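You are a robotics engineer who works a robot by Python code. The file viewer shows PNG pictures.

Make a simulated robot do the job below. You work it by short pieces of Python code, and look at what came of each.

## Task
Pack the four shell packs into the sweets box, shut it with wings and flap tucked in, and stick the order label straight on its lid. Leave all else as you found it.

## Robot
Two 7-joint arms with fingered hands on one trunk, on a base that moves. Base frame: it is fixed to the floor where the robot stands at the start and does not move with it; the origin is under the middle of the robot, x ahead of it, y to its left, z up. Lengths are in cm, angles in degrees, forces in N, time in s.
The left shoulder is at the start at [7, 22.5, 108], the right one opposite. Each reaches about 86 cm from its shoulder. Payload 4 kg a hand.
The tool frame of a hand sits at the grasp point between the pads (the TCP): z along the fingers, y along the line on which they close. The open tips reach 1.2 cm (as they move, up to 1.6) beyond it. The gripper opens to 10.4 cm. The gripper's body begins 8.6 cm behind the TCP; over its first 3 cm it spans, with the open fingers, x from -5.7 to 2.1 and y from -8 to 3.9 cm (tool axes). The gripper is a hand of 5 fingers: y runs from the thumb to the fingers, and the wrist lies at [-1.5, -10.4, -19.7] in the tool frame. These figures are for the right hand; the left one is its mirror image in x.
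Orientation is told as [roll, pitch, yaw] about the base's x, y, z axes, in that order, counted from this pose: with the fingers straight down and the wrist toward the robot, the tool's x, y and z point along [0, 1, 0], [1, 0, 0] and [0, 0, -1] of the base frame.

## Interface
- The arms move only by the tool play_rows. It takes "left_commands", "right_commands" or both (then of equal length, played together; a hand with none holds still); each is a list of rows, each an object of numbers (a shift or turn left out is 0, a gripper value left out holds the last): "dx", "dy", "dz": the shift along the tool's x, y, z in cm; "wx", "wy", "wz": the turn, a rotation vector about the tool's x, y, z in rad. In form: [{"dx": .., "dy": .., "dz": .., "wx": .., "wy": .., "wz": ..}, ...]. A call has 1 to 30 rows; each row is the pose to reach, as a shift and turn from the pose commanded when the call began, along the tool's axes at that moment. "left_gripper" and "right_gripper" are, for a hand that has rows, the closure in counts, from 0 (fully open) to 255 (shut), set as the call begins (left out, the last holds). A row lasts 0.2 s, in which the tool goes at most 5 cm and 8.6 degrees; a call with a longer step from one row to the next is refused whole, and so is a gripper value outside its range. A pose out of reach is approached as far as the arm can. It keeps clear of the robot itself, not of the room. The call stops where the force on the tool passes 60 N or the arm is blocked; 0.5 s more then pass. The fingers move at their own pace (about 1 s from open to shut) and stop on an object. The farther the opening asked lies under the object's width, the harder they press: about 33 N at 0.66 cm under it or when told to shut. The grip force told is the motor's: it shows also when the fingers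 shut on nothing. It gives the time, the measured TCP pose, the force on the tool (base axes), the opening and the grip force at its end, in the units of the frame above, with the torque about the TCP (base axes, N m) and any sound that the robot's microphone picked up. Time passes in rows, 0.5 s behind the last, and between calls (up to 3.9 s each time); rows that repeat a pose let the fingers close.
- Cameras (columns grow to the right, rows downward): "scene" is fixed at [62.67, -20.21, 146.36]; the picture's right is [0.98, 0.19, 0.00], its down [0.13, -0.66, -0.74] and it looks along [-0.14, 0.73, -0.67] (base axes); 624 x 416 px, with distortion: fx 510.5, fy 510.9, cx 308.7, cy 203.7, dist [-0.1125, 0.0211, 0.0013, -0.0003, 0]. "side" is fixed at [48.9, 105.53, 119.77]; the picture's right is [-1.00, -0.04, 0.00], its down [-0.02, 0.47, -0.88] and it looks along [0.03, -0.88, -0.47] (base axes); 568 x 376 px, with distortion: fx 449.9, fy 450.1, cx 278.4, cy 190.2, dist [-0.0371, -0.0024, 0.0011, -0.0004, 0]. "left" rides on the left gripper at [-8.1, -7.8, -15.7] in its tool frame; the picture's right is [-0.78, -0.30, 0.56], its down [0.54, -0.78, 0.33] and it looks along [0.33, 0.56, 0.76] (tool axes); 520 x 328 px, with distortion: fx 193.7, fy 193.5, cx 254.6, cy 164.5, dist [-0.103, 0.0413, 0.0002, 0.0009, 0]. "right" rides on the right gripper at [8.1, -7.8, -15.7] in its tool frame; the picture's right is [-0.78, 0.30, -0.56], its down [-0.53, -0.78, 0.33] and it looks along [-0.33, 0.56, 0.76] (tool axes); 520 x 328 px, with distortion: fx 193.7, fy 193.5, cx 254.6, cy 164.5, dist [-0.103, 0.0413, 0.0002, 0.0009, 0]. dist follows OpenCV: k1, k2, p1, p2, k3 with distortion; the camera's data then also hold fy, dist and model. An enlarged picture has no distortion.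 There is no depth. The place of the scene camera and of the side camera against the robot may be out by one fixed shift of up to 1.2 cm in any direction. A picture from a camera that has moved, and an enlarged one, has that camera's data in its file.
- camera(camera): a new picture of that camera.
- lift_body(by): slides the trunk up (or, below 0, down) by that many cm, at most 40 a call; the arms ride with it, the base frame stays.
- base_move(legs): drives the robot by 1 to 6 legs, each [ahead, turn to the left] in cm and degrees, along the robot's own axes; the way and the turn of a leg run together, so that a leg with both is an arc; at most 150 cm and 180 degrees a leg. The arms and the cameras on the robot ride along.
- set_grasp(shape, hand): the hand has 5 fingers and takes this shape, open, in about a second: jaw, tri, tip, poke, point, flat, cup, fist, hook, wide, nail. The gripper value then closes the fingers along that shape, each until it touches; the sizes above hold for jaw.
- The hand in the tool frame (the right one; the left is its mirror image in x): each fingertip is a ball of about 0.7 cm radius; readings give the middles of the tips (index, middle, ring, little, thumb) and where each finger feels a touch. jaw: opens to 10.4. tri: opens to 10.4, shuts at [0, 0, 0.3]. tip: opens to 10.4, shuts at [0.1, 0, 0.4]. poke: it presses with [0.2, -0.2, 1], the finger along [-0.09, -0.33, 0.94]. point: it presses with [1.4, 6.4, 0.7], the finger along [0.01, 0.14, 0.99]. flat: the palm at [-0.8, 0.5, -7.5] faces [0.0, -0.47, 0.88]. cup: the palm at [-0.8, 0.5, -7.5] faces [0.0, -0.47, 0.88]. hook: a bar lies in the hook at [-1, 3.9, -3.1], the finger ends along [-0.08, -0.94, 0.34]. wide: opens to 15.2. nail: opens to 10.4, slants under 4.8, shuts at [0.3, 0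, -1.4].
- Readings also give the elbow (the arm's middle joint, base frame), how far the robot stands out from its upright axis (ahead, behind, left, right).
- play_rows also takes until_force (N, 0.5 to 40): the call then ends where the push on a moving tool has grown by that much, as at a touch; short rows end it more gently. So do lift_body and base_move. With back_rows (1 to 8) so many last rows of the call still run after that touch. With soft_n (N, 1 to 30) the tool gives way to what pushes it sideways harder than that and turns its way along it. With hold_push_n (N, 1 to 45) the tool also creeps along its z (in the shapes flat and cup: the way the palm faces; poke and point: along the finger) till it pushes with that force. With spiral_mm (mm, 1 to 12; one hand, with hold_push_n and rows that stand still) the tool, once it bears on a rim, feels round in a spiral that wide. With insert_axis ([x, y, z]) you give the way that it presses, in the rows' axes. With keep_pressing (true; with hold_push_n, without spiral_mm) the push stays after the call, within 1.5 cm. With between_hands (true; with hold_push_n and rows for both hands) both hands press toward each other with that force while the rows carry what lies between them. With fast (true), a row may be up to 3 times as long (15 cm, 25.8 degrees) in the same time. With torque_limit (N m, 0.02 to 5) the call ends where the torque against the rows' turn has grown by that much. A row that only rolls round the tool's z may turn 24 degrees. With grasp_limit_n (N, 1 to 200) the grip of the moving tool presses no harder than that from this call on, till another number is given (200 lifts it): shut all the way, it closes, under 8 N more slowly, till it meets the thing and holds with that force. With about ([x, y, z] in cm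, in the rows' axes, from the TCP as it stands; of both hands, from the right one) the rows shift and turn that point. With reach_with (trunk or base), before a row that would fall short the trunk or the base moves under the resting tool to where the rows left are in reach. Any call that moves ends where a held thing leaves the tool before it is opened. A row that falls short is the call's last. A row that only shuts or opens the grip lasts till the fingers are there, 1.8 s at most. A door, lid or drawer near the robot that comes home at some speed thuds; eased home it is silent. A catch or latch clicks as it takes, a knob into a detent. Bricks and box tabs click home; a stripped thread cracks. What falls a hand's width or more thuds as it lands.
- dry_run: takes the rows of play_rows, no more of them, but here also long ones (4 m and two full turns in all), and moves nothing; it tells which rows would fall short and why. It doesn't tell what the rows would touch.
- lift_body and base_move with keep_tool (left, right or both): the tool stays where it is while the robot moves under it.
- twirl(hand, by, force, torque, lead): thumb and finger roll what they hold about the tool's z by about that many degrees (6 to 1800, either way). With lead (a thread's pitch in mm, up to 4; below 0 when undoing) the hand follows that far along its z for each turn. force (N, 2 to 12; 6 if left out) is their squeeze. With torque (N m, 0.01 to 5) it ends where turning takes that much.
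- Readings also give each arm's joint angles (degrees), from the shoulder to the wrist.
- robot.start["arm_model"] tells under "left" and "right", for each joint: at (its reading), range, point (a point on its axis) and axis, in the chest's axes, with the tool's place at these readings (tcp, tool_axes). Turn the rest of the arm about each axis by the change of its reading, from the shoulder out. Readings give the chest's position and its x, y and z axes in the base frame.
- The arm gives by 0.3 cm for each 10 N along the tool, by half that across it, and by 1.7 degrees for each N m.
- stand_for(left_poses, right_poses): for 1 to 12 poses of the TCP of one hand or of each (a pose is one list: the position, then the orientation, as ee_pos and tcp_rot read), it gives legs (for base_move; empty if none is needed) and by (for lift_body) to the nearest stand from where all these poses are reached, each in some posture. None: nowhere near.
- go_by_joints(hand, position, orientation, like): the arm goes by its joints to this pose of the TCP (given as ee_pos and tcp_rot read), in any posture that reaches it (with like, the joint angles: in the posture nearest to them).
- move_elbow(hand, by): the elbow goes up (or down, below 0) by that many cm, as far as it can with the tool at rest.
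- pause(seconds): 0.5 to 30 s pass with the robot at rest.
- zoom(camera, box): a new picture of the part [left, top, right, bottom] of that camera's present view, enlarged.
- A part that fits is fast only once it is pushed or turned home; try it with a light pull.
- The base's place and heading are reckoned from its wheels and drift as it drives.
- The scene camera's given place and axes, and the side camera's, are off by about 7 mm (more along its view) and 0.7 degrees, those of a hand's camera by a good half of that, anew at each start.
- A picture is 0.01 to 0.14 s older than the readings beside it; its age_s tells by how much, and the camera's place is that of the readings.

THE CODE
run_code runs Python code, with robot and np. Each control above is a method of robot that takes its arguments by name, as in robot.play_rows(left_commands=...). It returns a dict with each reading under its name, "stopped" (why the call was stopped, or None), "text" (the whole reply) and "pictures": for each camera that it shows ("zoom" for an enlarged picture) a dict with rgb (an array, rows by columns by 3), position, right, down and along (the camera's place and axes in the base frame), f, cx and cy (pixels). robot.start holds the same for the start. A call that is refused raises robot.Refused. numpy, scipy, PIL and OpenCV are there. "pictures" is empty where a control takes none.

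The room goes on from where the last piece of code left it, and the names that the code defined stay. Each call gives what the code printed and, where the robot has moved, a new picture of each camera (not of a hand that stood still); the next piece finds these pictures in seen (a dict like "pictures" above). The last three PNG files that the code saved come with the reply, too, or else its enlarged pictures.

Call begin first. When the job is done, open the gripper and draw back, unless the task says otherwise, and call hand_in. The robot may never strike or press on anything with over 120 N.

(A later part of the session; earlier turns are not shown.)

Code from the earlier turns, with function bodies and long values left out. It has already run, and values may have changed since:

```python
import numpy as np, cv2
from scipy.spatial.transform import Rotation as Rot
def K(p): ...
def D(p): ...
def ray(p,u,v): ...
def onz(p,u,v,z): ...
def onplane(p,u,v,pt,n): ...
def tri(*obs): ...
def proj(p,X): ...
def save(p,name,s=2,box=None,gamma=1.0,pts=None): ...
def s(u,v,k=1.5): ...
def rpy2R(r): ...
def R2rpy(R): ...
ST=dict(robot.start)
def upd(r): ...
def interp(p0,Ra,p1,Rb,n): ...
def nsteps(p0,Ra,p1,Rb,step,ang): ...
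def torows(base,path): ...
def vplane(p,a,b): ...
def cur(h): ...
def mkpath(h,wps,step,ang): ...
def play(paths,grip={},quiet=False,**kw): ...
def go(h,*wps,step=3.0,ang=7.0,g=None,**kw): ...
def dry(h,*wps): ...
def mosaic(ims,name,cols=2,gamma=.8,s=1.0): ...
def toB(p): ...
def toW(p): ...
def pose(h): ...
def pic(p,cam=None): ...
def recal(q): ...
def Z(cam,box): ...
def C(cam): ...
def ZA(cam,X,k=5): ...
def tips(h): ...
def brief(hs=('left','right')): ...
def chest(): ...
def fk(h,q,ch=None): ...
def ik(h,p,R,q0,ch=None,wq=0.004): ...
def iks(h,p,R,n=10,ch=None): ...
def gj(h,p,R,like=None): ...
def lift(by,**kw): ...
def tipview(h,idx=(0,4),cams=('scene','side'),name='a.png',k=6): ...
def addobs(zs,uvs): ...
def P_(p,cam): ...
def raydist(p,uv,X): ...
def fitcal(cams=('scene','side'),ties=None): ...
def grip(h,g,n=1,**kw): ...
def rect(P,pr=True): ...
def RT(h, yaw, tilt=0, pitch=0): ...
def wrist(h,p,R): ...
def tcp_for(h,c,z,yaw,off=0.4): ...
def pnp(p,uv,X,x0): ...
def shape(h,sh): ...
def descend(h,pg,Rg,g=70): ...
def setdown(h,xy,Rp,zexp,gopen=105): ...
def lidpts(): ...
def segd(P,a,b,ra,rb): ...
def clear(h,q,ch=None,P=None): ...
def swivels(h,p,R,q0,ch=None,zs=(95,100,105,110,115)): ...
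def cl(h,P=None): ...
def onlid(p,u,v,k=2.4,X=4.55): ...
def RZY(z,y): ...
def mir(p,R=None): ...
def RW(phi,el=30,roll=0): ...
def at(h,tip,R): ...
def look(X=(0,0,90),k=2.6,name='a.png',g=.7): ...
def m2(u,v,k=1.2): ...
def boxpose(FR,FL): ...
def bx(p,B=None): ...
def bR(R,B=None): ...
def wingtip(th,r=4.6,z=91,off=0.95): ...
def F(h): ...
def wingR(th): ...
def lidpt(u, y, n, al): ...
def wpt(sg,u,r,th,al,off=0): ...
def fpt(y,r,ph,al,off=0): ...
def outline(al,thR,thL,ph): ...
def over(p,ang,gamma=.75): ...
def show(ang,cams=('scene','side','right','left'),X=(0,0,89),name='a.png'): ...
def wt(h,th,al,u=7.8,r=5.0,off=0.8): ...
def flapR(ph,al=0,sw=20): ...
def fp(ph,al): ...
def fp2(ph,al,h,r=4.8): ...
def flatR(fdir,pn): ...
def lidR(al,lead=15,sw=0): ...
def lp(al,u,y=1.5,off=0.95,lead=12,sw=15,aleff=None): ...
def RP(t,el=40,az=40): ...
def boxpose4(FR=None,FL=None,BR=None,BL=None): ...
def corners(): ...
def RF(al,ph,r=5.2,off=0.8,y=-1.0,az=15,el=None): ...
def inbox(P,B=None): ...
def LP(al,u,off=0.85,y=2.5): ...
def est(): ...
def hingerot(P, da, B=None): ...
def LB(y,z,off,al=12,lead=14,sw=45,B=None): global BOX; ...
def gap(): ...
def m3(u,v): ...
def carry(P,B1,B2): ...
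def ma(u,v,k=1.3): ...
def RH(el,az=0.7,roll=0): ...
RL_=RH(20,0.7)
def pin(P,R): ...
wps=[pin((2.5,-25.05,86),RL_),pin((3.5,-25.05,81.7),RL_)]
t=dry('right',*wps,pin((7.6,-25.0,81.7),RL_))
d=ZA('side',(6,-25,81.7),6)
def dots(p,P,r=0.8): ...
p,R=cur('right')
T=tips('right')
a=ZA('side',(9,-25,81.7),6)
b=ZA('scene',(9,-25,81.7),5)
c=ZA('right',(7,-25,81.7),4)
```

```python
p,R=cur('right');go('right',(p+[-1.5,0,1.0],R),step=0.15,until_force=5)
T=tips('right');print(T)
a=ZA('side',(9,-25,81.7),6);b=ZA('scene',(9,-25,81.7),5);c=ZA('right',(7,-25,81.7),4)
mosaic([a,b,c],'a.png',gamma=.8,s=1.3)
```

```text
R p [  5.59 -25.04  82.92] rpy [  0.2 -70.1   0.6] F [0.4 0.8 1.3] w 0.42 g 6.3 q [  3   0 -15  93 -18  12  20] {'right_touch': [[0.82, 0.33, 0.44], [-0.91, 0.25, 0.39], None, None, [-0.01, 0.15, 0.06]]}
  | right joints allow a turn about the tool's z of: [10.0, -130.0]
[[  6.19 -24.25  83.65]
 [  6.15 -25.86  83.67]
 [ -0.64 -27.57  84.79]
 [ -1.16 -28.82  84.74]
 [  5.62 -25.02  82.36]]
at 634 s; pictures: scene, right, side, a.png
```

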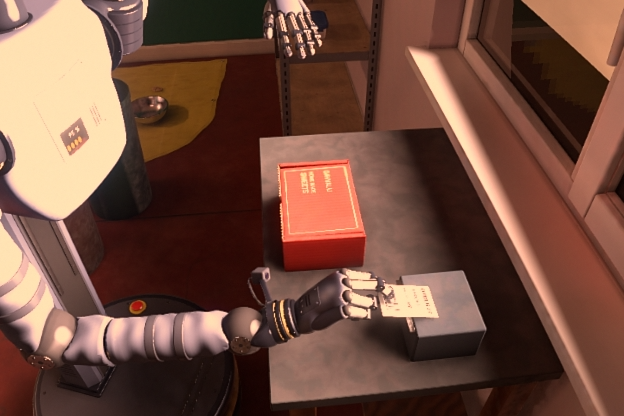

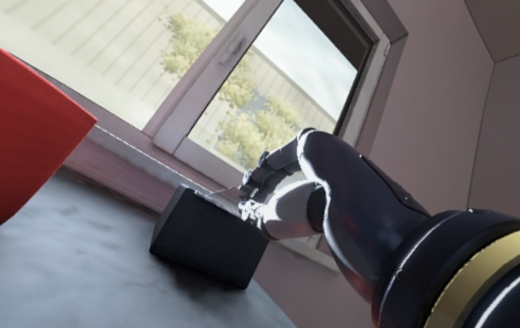

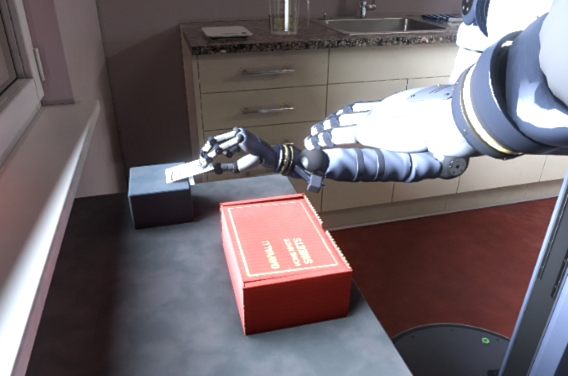

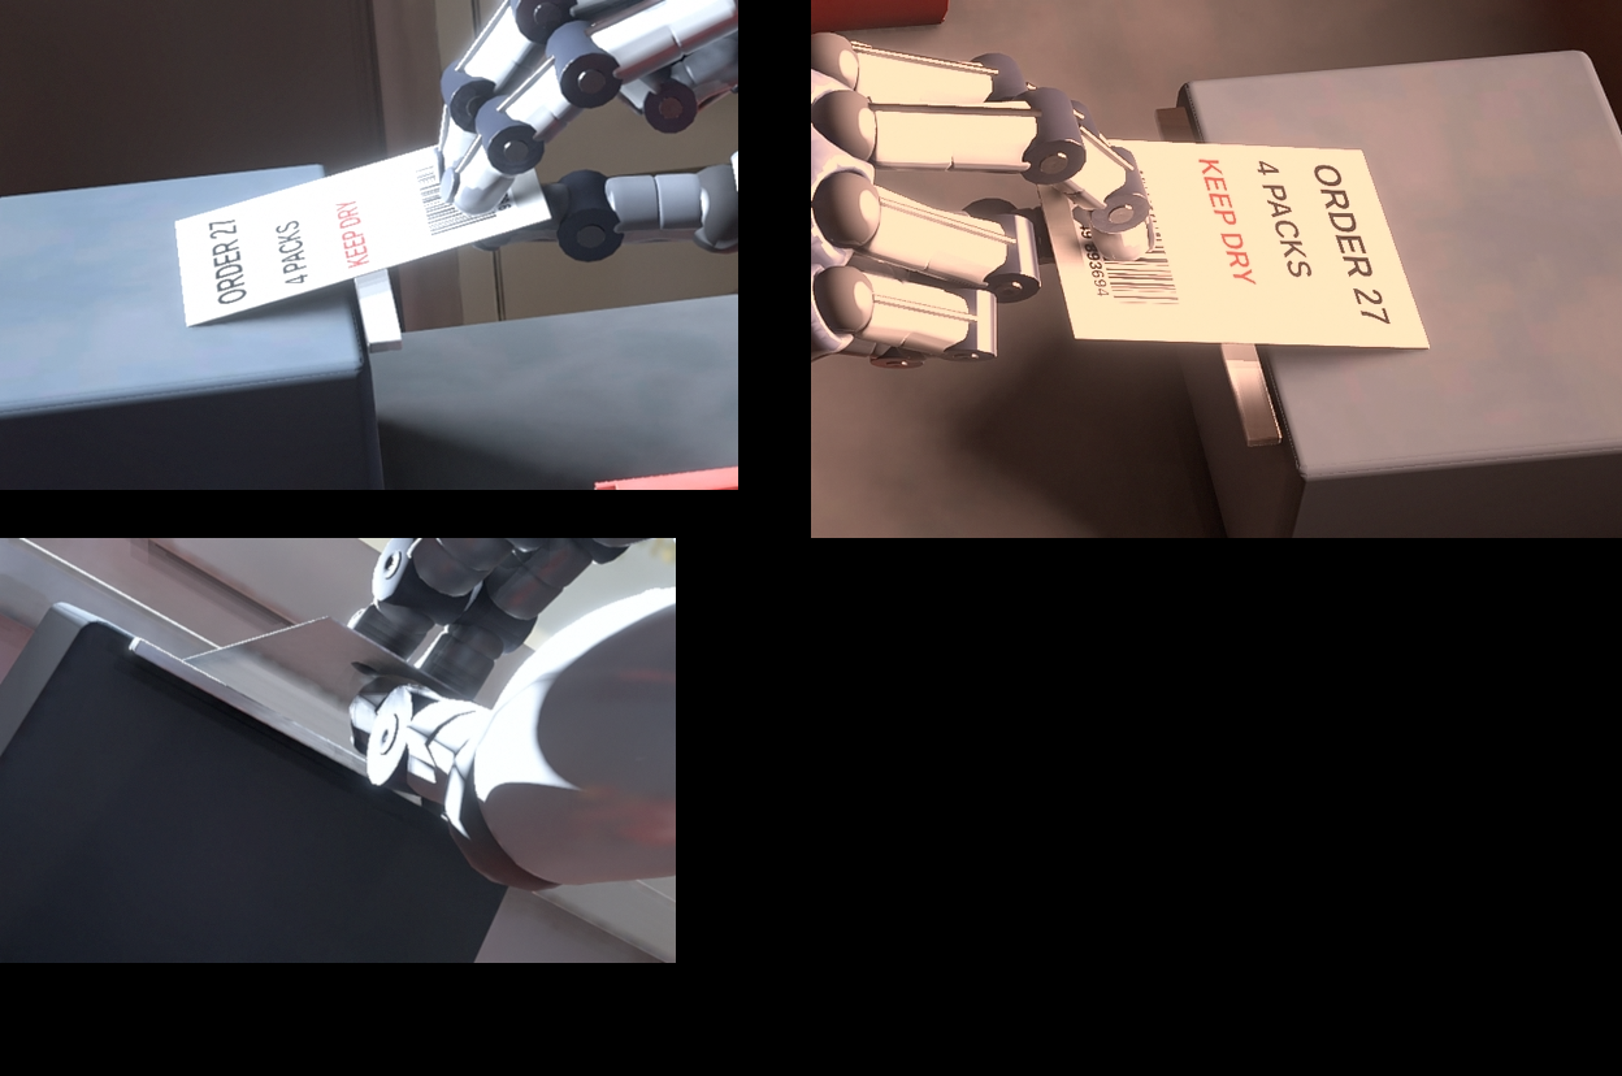

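```python
p,R=cur('right');go('right',(p+[-0.5,0,2.5],R),(p+[-2,0,7.0],R),step=0.35)
T=tips('right');print(T)
X=T[4]+[3.5,0,-0.5]
a=ZA('side',X,6);b=ZA('scene',X,5);c=ZA('right',X,3)
mosaic([a,b,c],'a.png',gamma=.8,s=1.3)
```

```text
R p [  3.68 -24.98  89.92] rpy [  0.2 -70.1   0.6] F [0.7 0.5 0.2] w 0.41 g 5.8 q [  3   5 -18 107 -16  -2  22] {'right_touch': [[0.78, 0.2, 0.27], [-0.95, 0.28, 0.26], None, None, [0.05, 0.18, 0.22]]}
  | right joints allow a turn about the tool's z of: [10.0, -130.0]
[[  4.28 -24.19  90.65]
 [  4.25 -25.89  90.55]
 [ -2.56 -27.51  91.79]
 [ -3.07 -28.76  91.74]
 [  3.71 -24.97  89.52]]
at 638 s; pictures: scene, right, side, a.png
```

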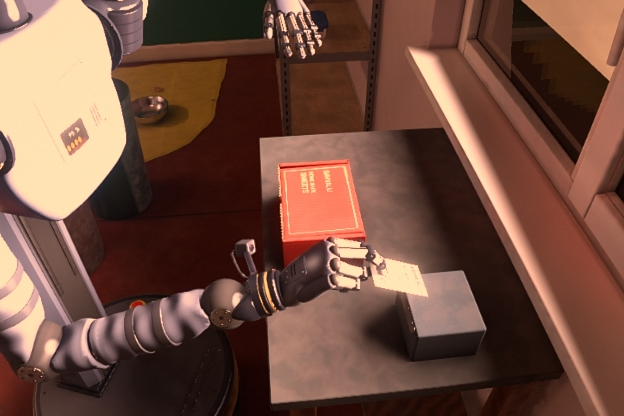

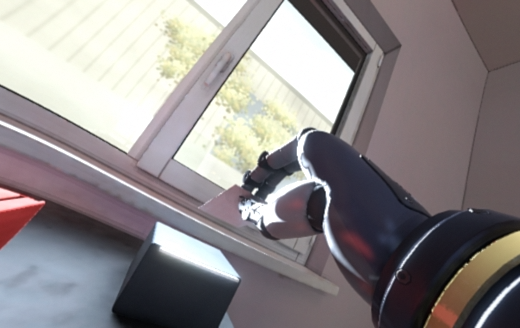

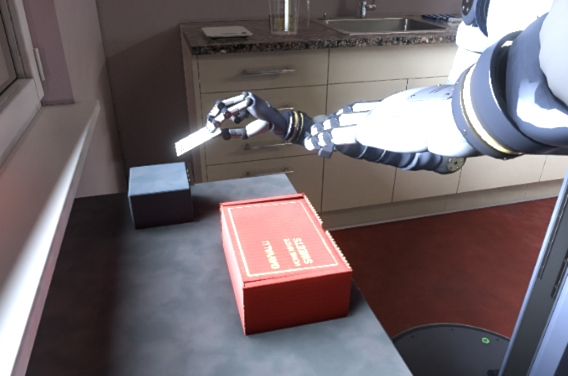

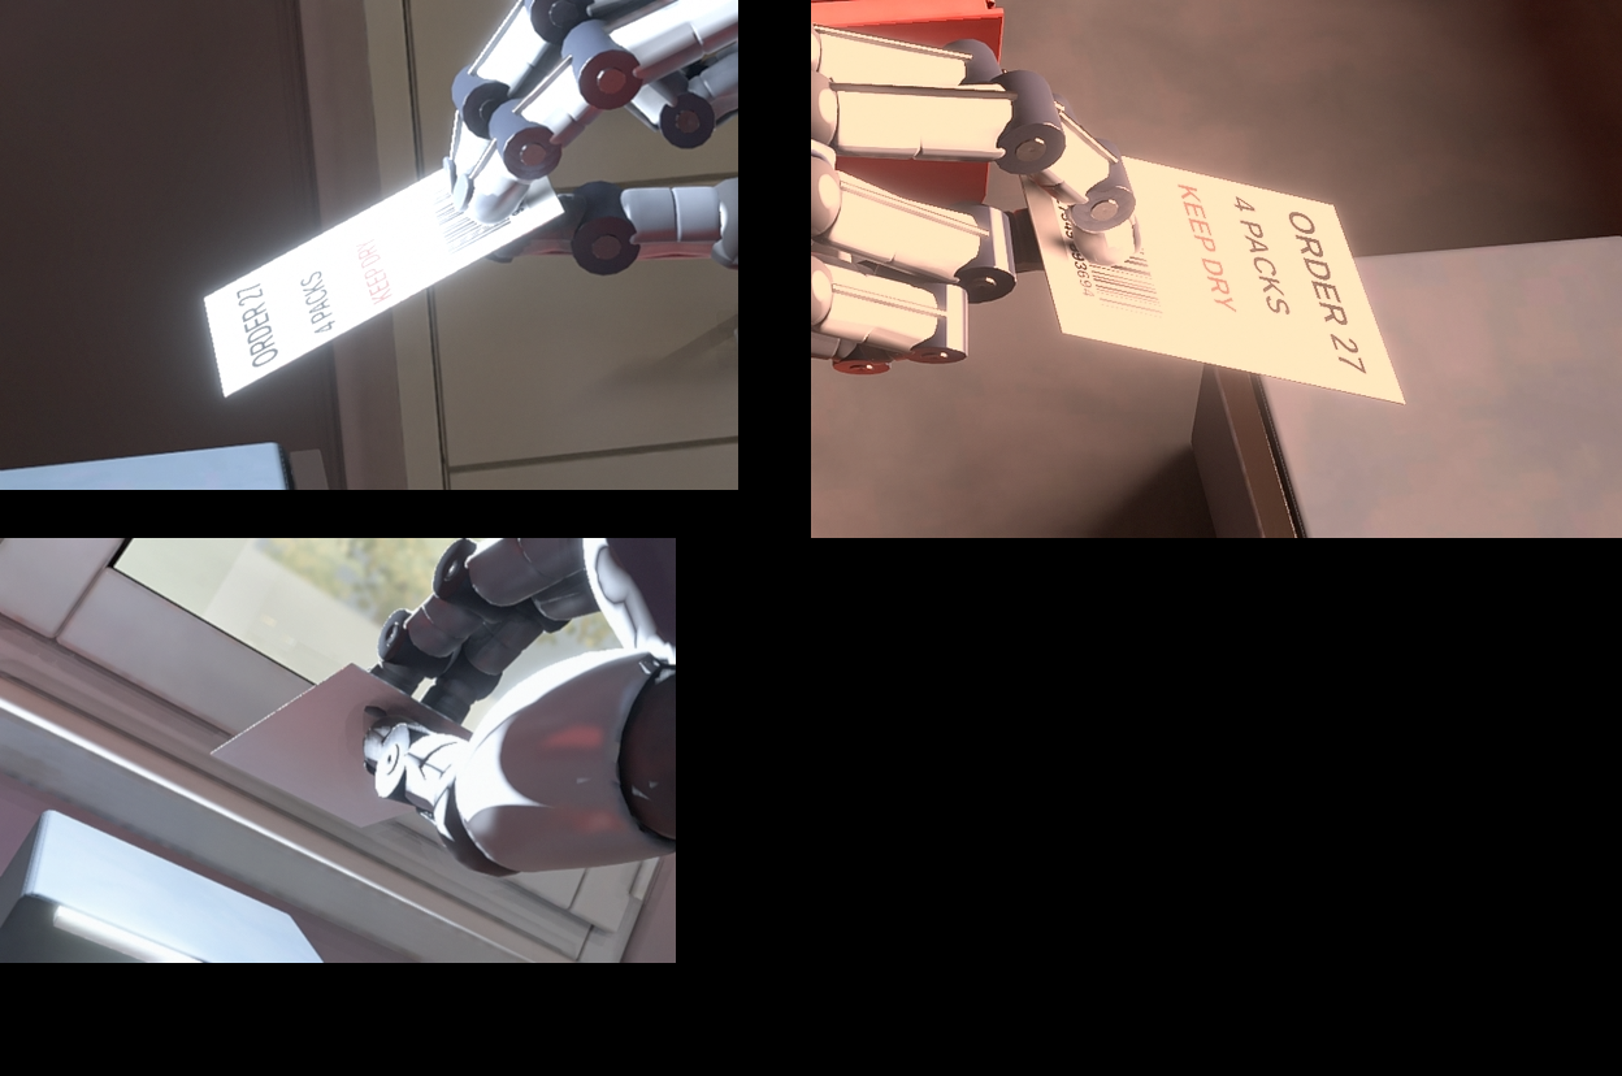

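```python
farL=tri((a,*ma(226,397)),(b,*ma(1335,205)));farR=tri((a,*ma(205,298)),(b,*ma(1406,404)))
print(farL,farR)
print('with hand cam',tri((a,*ma(226,397)),(b,*ma(1335,205)),(c,*ma(211,752))),tri((a,*ma(205,298)),(b,*ma(1406,404)),(c,*ma(366,826))),tri((a,*ma(564,212)),(c,*ma(353,662))))
from scipy.optimize import least_squares
LM={'fL':(4.51,3.0),'fR':(4.51,-3.0),'nL':(-4.51,3.0),'nR':(-4.51,-3.0)}
def fitlabel(obs,x0):
    def res(x):
        Q=Rot.from_euler('xyz',x[3:],degrees=True).as_matrix();out=[]
        for p,k,uv in obs:
            P=x[:3]+Q@np.r_[LM[k],0];o,d=ray(p,*uv);e=(P-o)-d*((P-o)@d);out+=list(e)
        return out
    r=least_squares(res,x0);print('label c',r.x[:3].round(2),'roll,pitch,yaw',r.x[3:].round(1),'rms',np.sqrt(np.mean(r.fun**2)*3).round(3));return r.x[:3],Rot.from_euler('xyz',r.x[3:],degrees=True).as_matrix()
cL,QL=fitlabel([(a,'fL',ma(226,397)),(a,'fR',ma(205,298)),(a,'nL',ma(564,212)),(b,'fL',ma(1335,205)),(b,'fR',ma(1406,404)),(b,'nR',ma(1061,332))],[7,-25,88,0,25,0])
p,R=pose('right');LIN=(R.T@(cL-p),R.T@QL);print(LIN)
print('tips in label frame',((tips('right')-cL)@QL).round(2))
```

```text
(array([ 11.11, -21.69,  86.83]), [0.03, 0.03]) (array([ 11.28, -27.71,  86.96]), [0.01, 0.01])
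with hand cam (array([ 10.96, -22.5 ,  86.32]), [0.18, 0.96, 1.03]) (array([ 11.05, -28.53,  86.44]), [0.28, 0.98, 1.11]) (array([  2.82, -23.22,  89.84]), [0.22, 0.22])
label c [  7.09 -24.77  88.76] roll,pitch,yaw [-1.2 24.5  0.9] rms 0.028
(array([0.16, 0.07, 3.61]), array([[ 0.  ,  1.  ,  0.02],
       [-0.08, -0.02,  1.  ],
       [ 1.  , -0.  ,  0.08]]))
tips in label frame [[ -3.33   0.61   0.57]
 [ -3.34  -1.08   0.41]
 [-10.07  -2.55  -1.31]
 [-10.54  -3.78  -1.61]
 [ -3.39  -0.13  -0.71]]
at 638 s; pictures: none, as the robot has not moved
```

```python
p,R=cur('right');go('right',(p+[0,0,1.0],R),step=0.35,quiet=True)
a=ZA('scene',(-2,0,82),4.5);b=ZA('side',(-2,0,82),3.8)
mosaic([a,b],'a.png',gamma=1.2,s=1.5)
```

```text
at 639 s; pictures: scene, right, side, a.png
```

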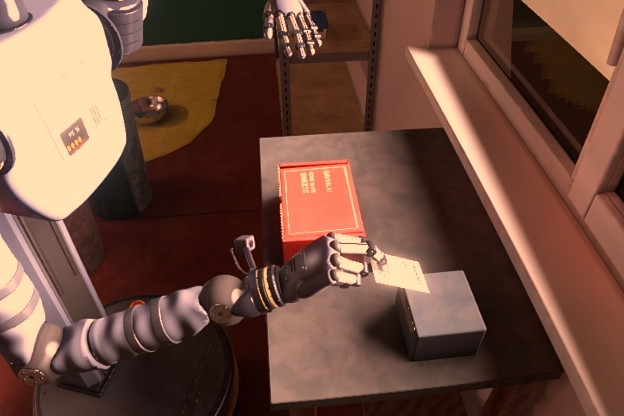

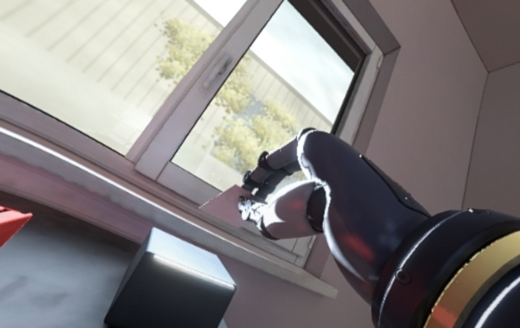

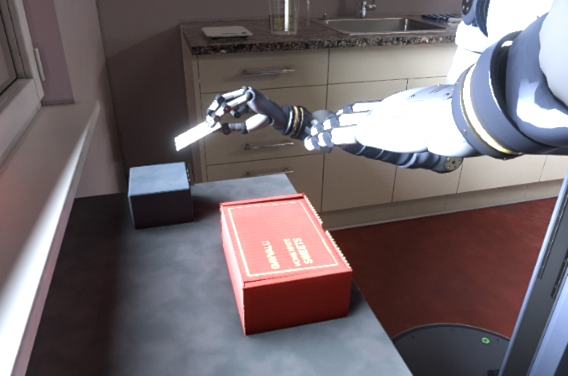

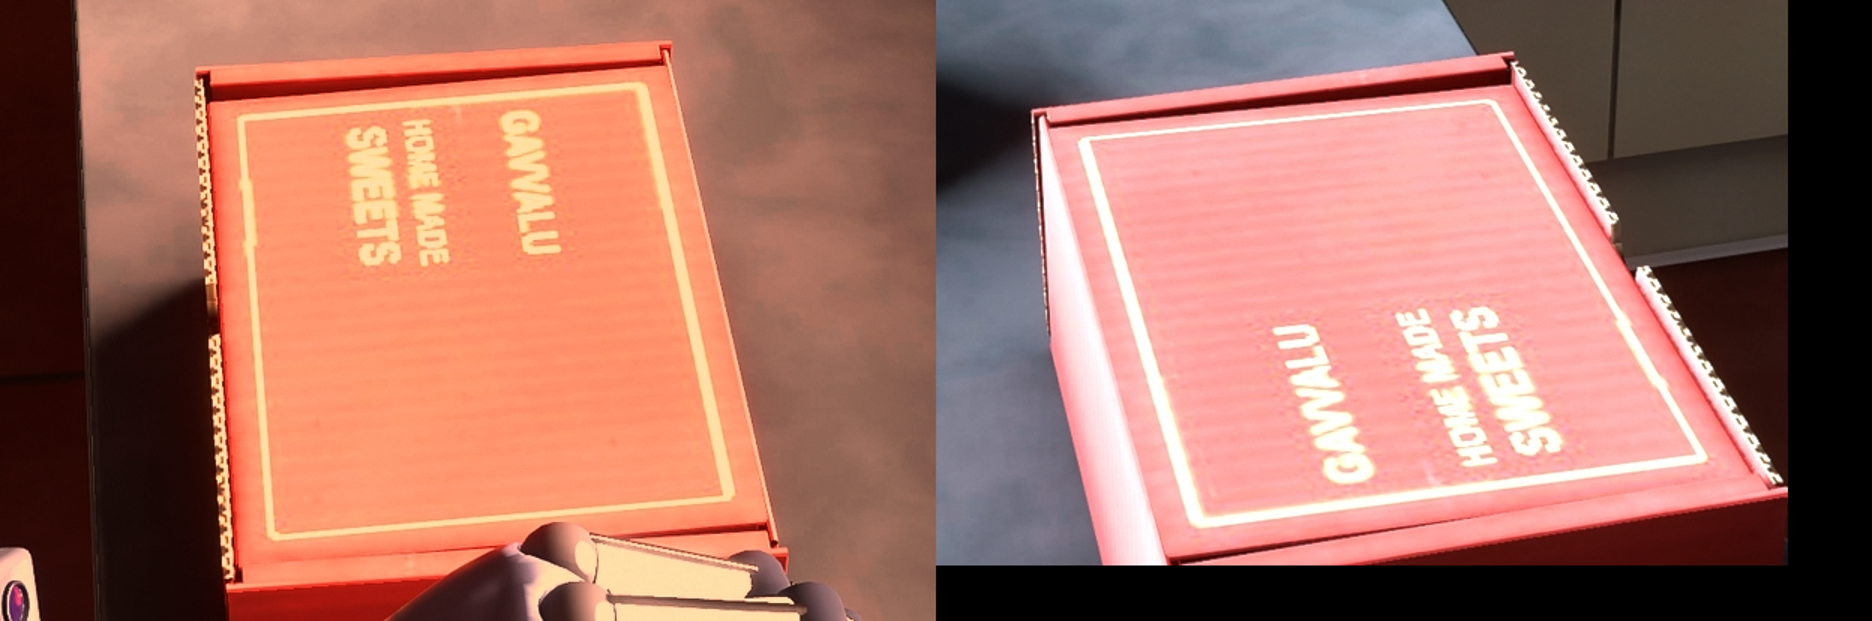

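```python
mm=lambda u,v:m2(u,v,1.5)
Q={'FL':((240,118),(1703,458)),'BL':((642,85),(1199,524)),'BR':((730,496),(1083,141)),'FR':((272,537),(1494,103))}
LC={k:tri((a,*mm(*u1)),(b,*mm(*u2))) for k,(u1,u2) in Q.items()};print(LC)
LC={k:v[0] for k,v in LC.items()}
ex=LC['BL']+LC['BR']-LC['FL']-LC['FR'];ey=LC['FL']+LC['BL']-LC['FR']-LC['BR'];cl=sum(LC.values())/4
print('centre',cl,'yaw',np.degrees(np.arctan2(ex[1],ex[0])),np.degrees(np.arctan2(-ey[0],ey[1])),'slope',np.degrees(np.arctan2(ex[2],ex[0])),np.degrees(np.arctan2(ey[2],ey[1])))
def RPL(el,az):
    z=np.array([np.cos(np.radians(az))*np.cos(np.radians(el)),np.sin(np.radians(az))*np.cos(np.radians(el)),-np.sin(np.radians(el))])
    return RZY(z,[0,0,1])
for el,az in ((50,-75),(55,-60),(60,-45),(45,-90)):
    print(el,az);iks('left',np.array([1.8,-3.1,83.5]),RPL(el,az),6)
    print(dry('left',(np.array([0,8,97.]),RPL(el,az)),(np.array([1.8,-3.1,90]),RPL(el,az)),(np.array([1.8,-3.1,83.5]),RPL(el,az)),(np.array([-5.5,-5.3,83.]),RPL(el,az)),(np.array([1.8,-5.3,83.]),RPL(el,az))).split('\nleft fing')[0])
```

```text
{'FL': (array([-8.02,  9.19, 81.94]), [0.02, 0.02]), 'BL': (array([ 4.13,  9.18, 82.33]), [0.0, 0.0]), 'BR': (array([ 4.1 , -8.37, 82.42]), [0.02, 0.02]), 'FR': (array([-8.07, -8.36, 81.99]), [0.01, 0.01])}
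centre [-1.97  0.41 82.17] yaw -0.04711822910929458 -0.13058844512986104 slope 1.9311162585732267 -0.22852896281504206
50 -75
   left [ 45  65 -71 109 -16  13  78] margin 35 elbow [-17.  43. 101.]
   left [  6  35  -9 109  91 -48 -53] margin 35 elbow [-27.  35.  85.]
   left [  69   66 -101  109 -144  -15 -148] margin 20 elbow [-15.  42. 106.]
every row is in reach
55 -60
   left [ 38  65 -65 120  12 -13  52] margin 24 elbow [-19.  43. 100.]
   left [ 17  57 -38 120  45 -20   9] margin 24 elbow [-22.  42.  94.]
   left [  27   62  -51  120 -149   16 -151] margin 15 elbow [-20.  43.  97.]
every row is in reach
60 -45
   left [ 35  60 -61 127   4 -39  62] margin 17 elbow [-18.  41.  97.]
   left [  13   48  -34  127 -163   42 -146] margin 1 elbow [-23.  39.  90.]
every row is in reach
45 -90
   left [ 51  61 -77  96  -9  37  69] margin 48 elbow [-15.  41. 101.]
   left [ 13  29  -6  96 105 -67 -70] margin 48 elbow [-24.  31.  84.]
   left [  83   59 -120   96 -153  -39 -138] margin 11 elbow [-11.  39. 108.]
left hand would fall short: row 2, 3, 4, 5, 6, 7 (row 2: joint 5 at its end (1 is at the shoulder); short by 3.9 cm and 8.0 degrees; another posture of the arm reaches the last pose; with reach_with the robot looks for a place from which the rows are in reach)
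at 639 s; pictures: scene, side
```

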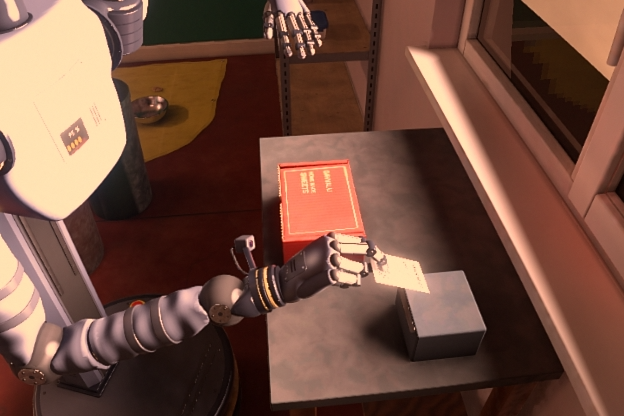

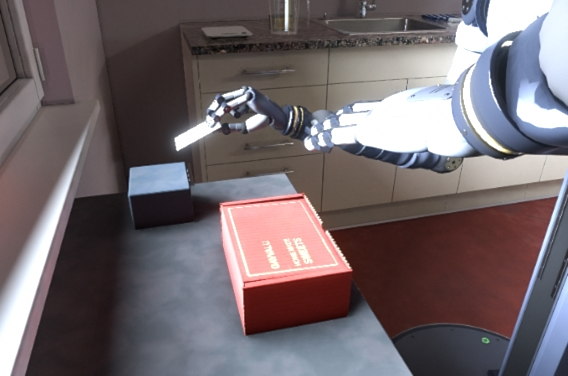

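```python
shape('left','poke')
RLp=RPL(50,-75)
w=(np.array([3,8,95.]),RLp)
t=dry('left',w);print(t[:200])
if t.startswith('every'): go('left',w,step=2.5)
zl=lambda X:82.17+0.0337*(X+1.97)
FE=np.array([2.54,-3.2,zl(2.54)+0.03])
# label orientation wanted: pitch 34.5, no roll, yaw -0.1
Qw=Rot.from_euler('xyz',[0,34.5,-0.1],degrees=True).as_matrix()
Rh=Qw@LIN[1].T
def lay(up):
    c=FE+[0,0,up]-Qw@np.array([4.51,0,0]);return (c-Rh@LIN[0],Rh)
print(lay(0)[0],R2rpy(Rh))
p,R=cur('right')
wps=[(np.array([0,-18,92.5]),Rh),lay(4.0),lay(1.2)]
t=dry('right',*wps,(lay(0)[0]+[-0.9,0,-2.2],Rh),(lay(0)[0]+[-5,0,-1.5],Rh));print(t)
if t.startswith('every'): go('right',*wps,step=1.0,ang=3)
X=np.array([-1.5,-3.2,85])
a=ZA('scene',X,6);b=ZA('side',X,5.5);c=ZA('left',X,2.5);mosaic([a,b,c],'a.png',gamma=1,s=1.5)
```

```text
every row is in reach
left fingertips at the last pose, as now bent (base frame): [[51.3, 58.0, 95.1], [50.2, 61.9, 98.0], [51.1, 63.4, 98.6], [52.0, 64.5, 98.8], [48.8, 60.3, 98.2]]
L p [ 2.86  8.03 94.99] rpy [ -0.6 -40.3 -74.9] F [-0.2  0.5 -0.2] w 0.01 g 0.1 q [ 42  86 -55 113 164 -30 -88] {}
  | left joints allow a turn about the tool's z of: [160.0, -20.0]
[-4.34 -3.33 86.64] [  2.08 -60.06  -2.74]
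every row is in reach
right fingertips at the last pose, as now bent (base frame): [[42.9, 45.5, 85.8], [43.4, 43.9, 85.7], [37.6, 40.5, 88.0], [37.4, 39.2, 88.1], [42.5, 44.6, 84.8]]
R p [-4.18 -3.25 88.  ] rpy [  2.1 -60.1  -2.6] F [ 0.2 -0.1  0.1] w 0.41 g 5.5 q [ -1  -1 -56 112 -74 -39  64] {'right_touch': [[0.8, 0.28, 0.35], [-0.93, 0.27, 0.3], None, None, [0.12, 0.16, 0.19]]}
  | right joints allow a turn about the tool's z of: [10.0, -210.0]
at 649 s; pictures: scene, right, left, side, a.png
```

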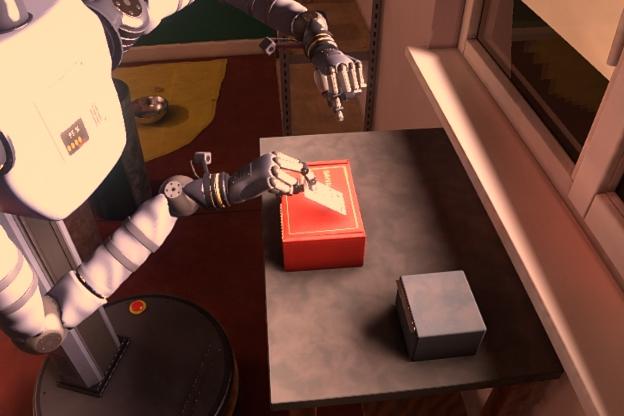

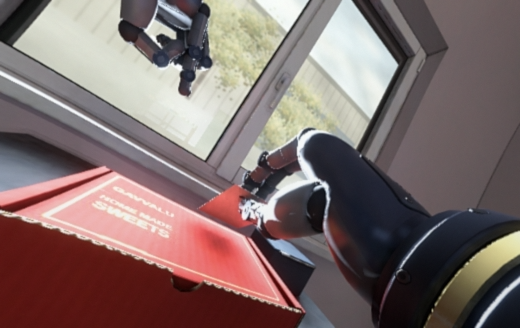

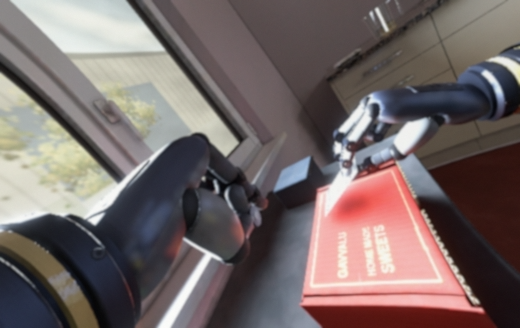

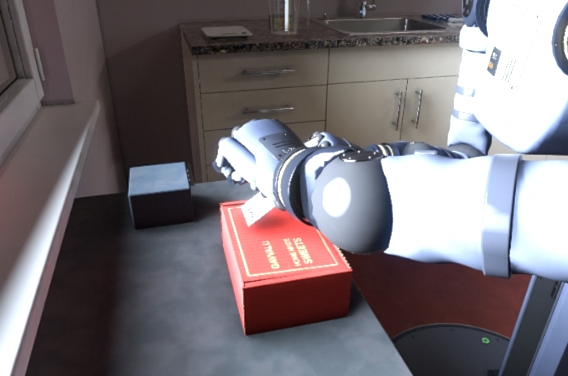

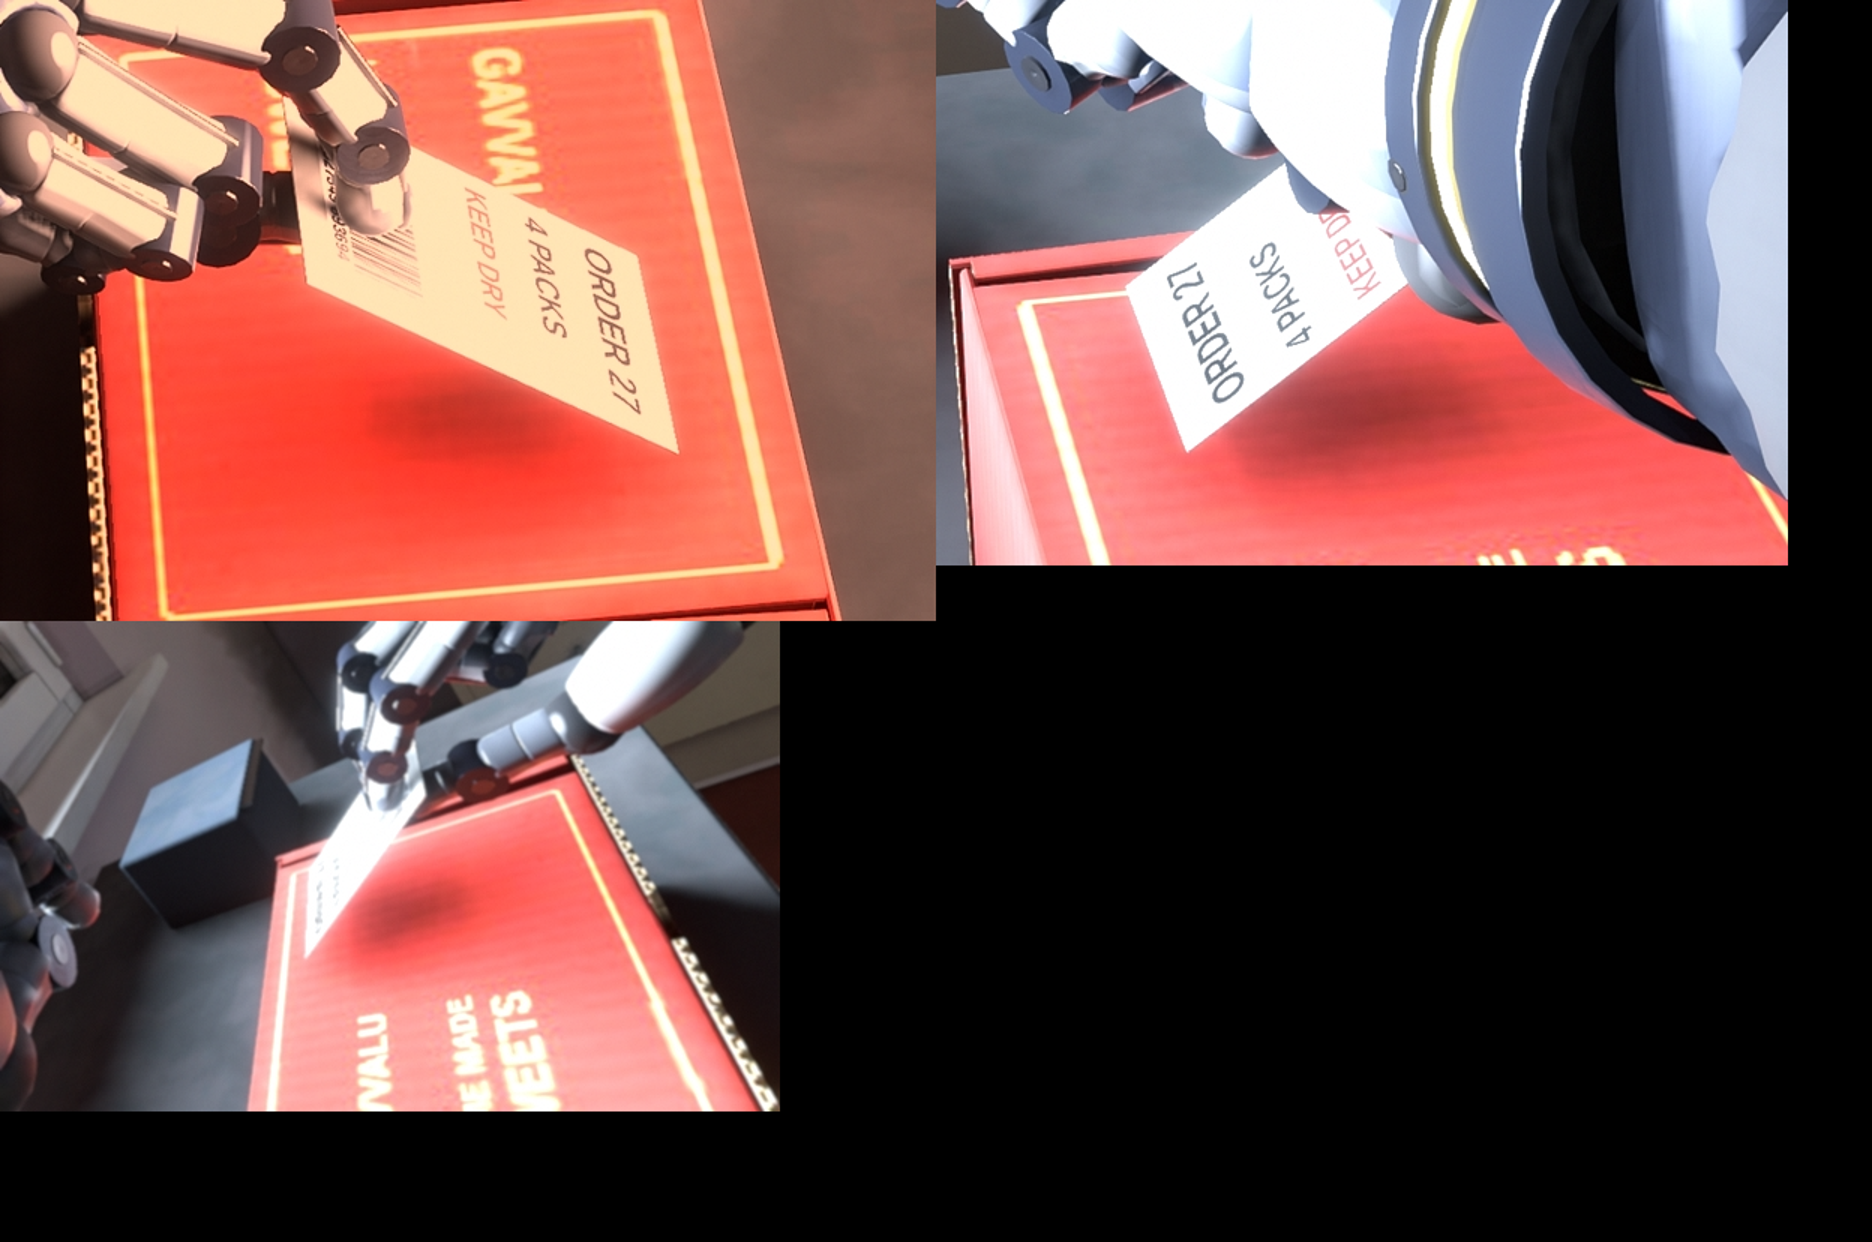

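```python
cL,QL=fitlabel([(a,'fL',mm(637,254)),(a,'fR',mm(678,453)),(a,'nR',mm(307,283)),(b,'fL',mm(1188,452)),(b,'fR',mm(1126,289))],[-1,-3,86,0,35,0])
print([ (k,(cL+QL@np.r_[v,0]).round(2)) for k,v in LM.items()])
p,R=pose('right');print((R.T@(cL-p)).round(2),LIN[0].round(2))
```

```text
label c [-1.36 -3.4  86.26] roll,pitch,yaw [ 0.  35.2  0.4] rms 0.025
[('fL', array([ 2.31, -0.38, 83.66])), ('fR', array([ 2.35, -6.38, 83.66])), ('nL', array([-5.06, -0.43, 88.86])), ('nR', array([-5.02, -6.43, 88.86]))]
[-0.15 -0.09  3.32] [0.16 0.07 3.61]
at 649 s; pictures: none, as the robot has not moved
```

```python
p,R=cur('right')
fe=cL+QL@np.array([4.51,0,0])
Qz=Rot.from_euler('z',-0.5,degrees=True).as_matrix()
p1=np.r_[FE[:2],fe[2]]+Qz@(p-fe);R1=Qz@R
go('right',(p1,R1),step=0.2,quiet=True)
p2=p1+[0,0,FE[2]-fe[2]]
arc=lambda t:7.85*np.array([-np.cos(np.radians(t)),0,np.sin(np.radians(t))])
wps=[(p2,R1)]+[(p2+arc(t)-arc(35.2),R1) for t in np.linspace(35.2,18.5,7)[1:]]
go('right',*wps,step=0.2,until_force=3.5)
print(tips('right'))
X=np.array([-1.5,-3.2,83.5])
a=ZA('scene',X,6);b=ZA('side',X,5.5);c=ZA('left',X,2.5);d=ZA('right',X,2.5);mosaic([a,b,c,d],'a.png',gamma=1,s=1.5)
```

```text
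R p [-5.08 -3.12 84.48] rpy [  2.  -60.1  -3. ] F [-0.8  0.1  0.1] w 0.39 g 5.9 q [ -2   1 -58 108 -83 -41  74] {'right_touch': [[0.76, 0.18, 0.38], [-0.92, 0.34, 0.49], None, None, [0.04, 0.14, -0.07]]}
  | right joints allow a turn about the tool's z of: [20.0, -200.0]
[[ -4.34  -2.36  85.1 ]
 [ -4.36  -4.02  85.16]
 [-10.98  -5.48  87.37]
 [-11.54  -6.71  87.39]
 [ -5.18  -3.08  83.99]]
at 654 s; pictures: scene, right, side, a.png
```

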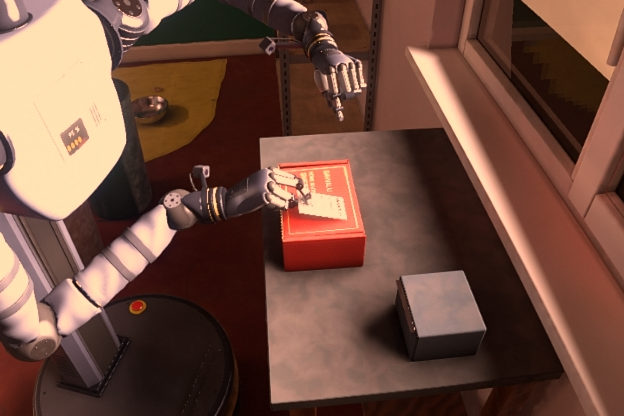

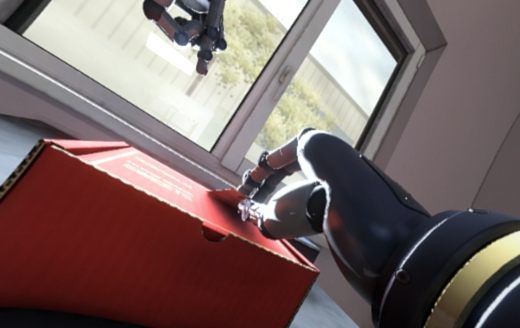

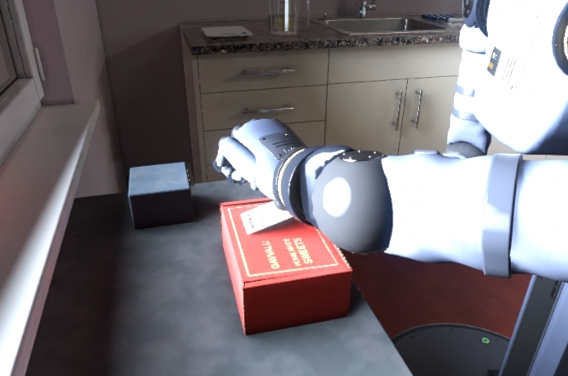

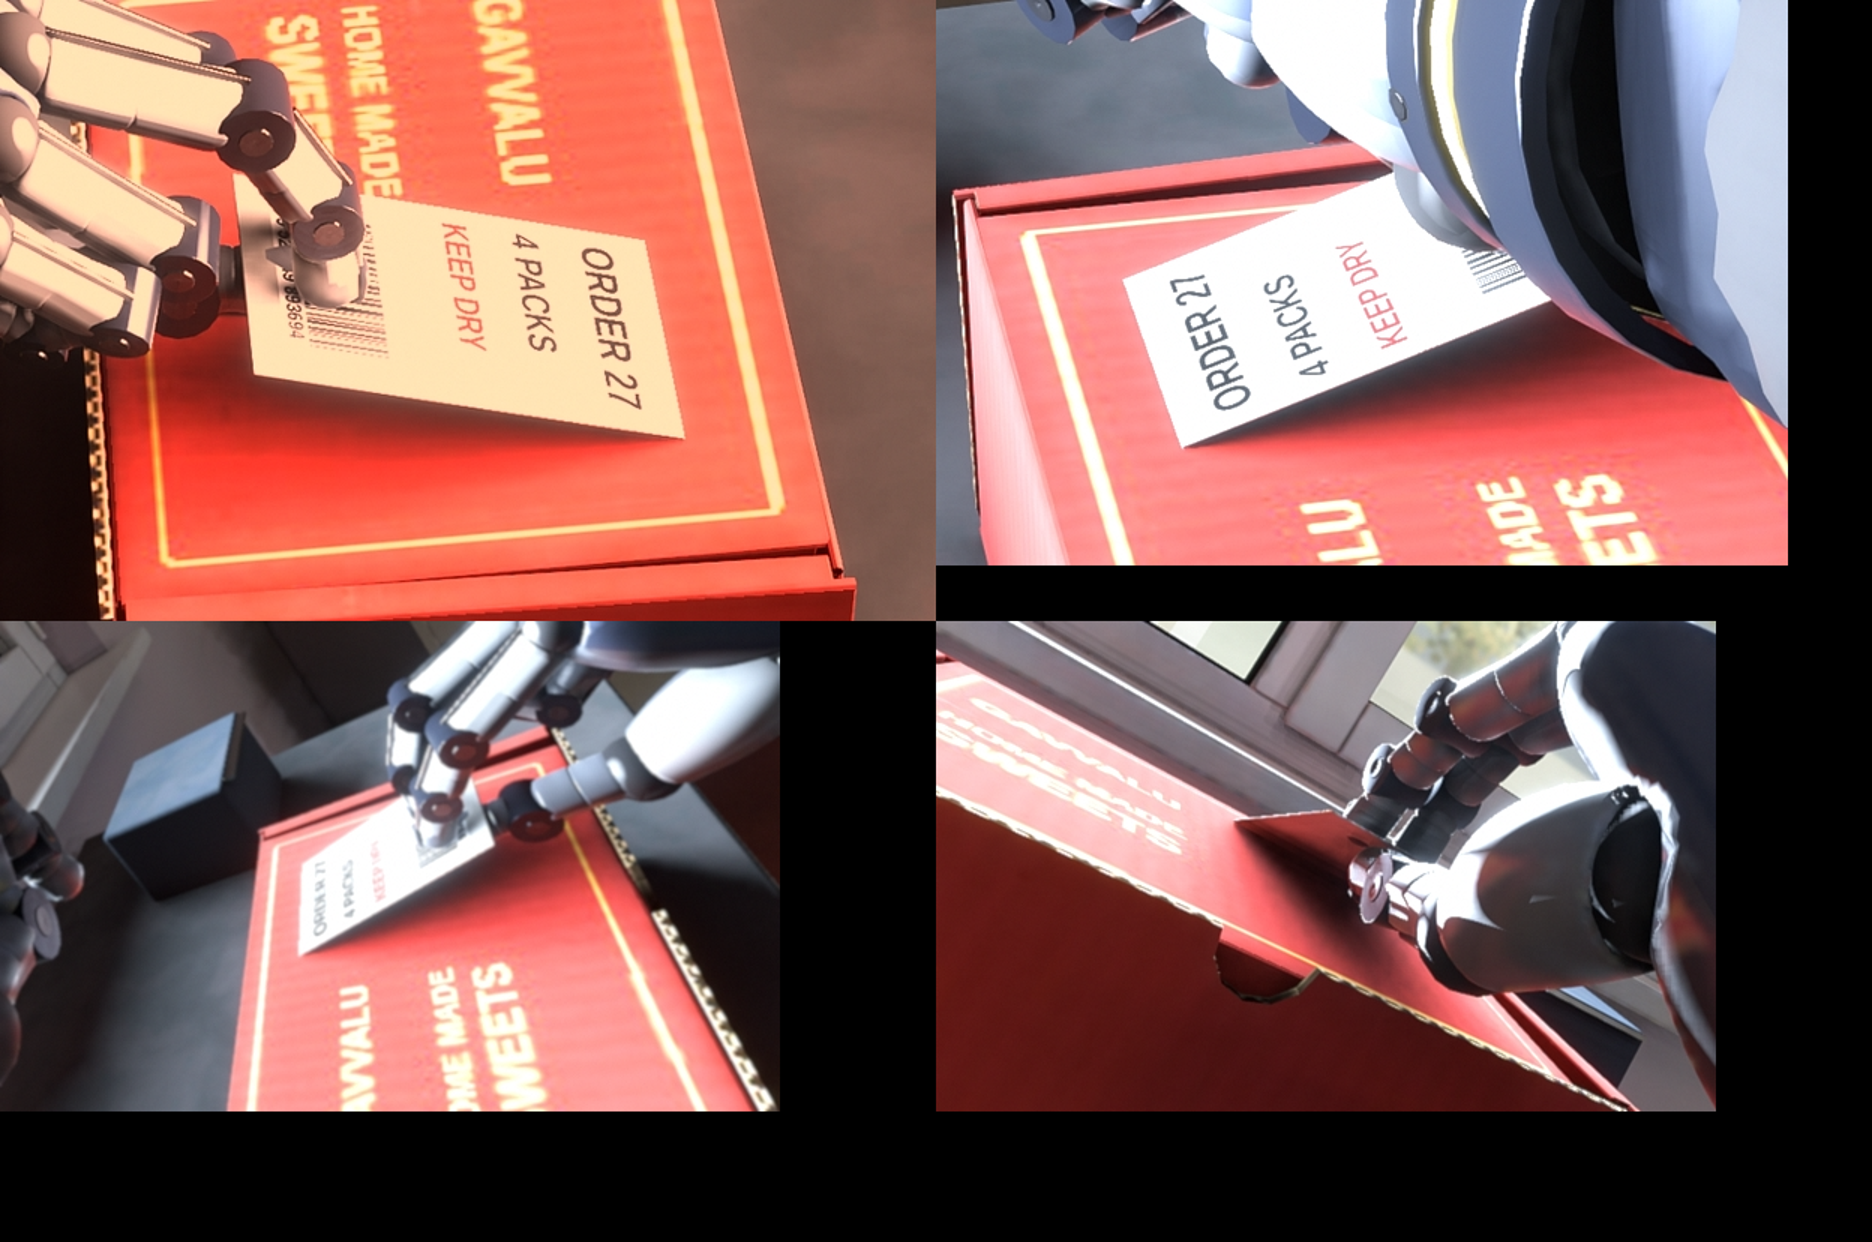

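```python
cL,QL=fitlabel([(a,'fL',mm(644,240)),(a,'fR',mm(684,438)),(a,'nR',mm(254,374)),(b,'fL',mm(1184,447)),(b,'fR',mm(1123,280))],[-1,-3,84,0,18,0])
print([ (k,(cL+QL@np.r_[v,0]).round(2)) for k,v in LM.items()])
print('frame',tri((a,*mm(779,513)),(b,*mm(1027,235))),onz(a,*mm(167,564),81.99).round(2))
```

```text
label c [-1.8  -3.25 83.69] roll,pitch,yaw [-0.3 16.6  0.3] rms 0.019
[('fL', array([ 2.5 , -0.23, 82.39])), ('fR', array([ 2.54, -6.23, 82.41])), ('nL', array([-6.14, -0.27, 84.97])), ('nR', array([-6.11, -6.27, 85.  ]))]
frame (array([ 4.1 , -8.45, 82.39]), [0.01, 0.01]) [-8.03 -8.37 81.99]
at 654 s; pictures: none, as the robot has not moved
```

```python
print(ST['left_fingertips'][0])
w1=at('left',(1.8,-1.5,88.5),RLp);w2=at('left',(1.8,-3.2,84.6),RLp);w3=at('left',(1.8,-3.2,82.9),RLp)
t=dry('left',w1,w2,w3);print(t)
if t.startswith('every'):
    go('left',w1,step=1.5);go('left',w2,step=0.6,until_force=3)
    if not ST['stopped']: go('left',w3,step=0.07,until_force=2.5)
    print(tips('left')[0]);brief(['right'])
a=ZA('scene',X,6);c=ZA('left',X,2.5);d=ZA('right',X,2.5);mosaic([a,c,d],'a.png',gamma=1,s=1.5)
```

```text
[-0.32, 0.01, 0.31]
every row is in reach
left fingertips at the last pose, as now bent (base frame): [[52.9, 47.7, 83.0], [52.1, 51.3, 86.6], [53.1, 52.8, 87.0], [53.8, 53.9, 87.3], [51.1, 50.2, 86.2]]
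L p [ 1.82 -1.26 88.82] rpy [ -0.7 -40.3 -74.9] F [-0.3  0.3  0.1] w 0.01 g 0.0 q [ 40  70 -58 114 140 -17 -73] {}
  | left joints allow a turn about the tool's z of: [170.0, -10.0]
L p [ 1.8  -3.16 84.9 ] rpy [ -0.8 -40.1 -74.9] F [-0.3 -0.1  0.2] w 0.01 g 0.0 q [ 36  64 -57 111 138 -16 -77] {}
  | left joints allow a turn about the tool's z of: [170.0, -50.0]
L p [ 2.07 -2.82 83.31] rpy [  0.1 -40.1 -75.1] F [0.3 0.2 1.8] w 0.01 g 0.1 q [ 32  62 -54 109 138 -17 -80] {'left_touch': [[-0.43, -0.11, 0.73], None, None, None, None]}
  | left joints allow a turn about the tool's z of: [170.0, -50.0]
[ 1.93 -3.17 83.13]
R p [-5.07 -3.12 84.51] rpy [  2.  -60.1  -2.9] F [1.  0.8 0. ] w 0.35 g 6.3 q [ -2   1 -58 109 -82 -41  74] {'right_touch': [[0.81, 0.22, 0.38], [-0.89, 0.36, 0.48], None, None, [0.16, 0.09, 0.1]]}
  | left joints allow a turn about the tool's z of: [170.0, -50.0]
at 664 s; pictures: scene, left, side, a.png
```

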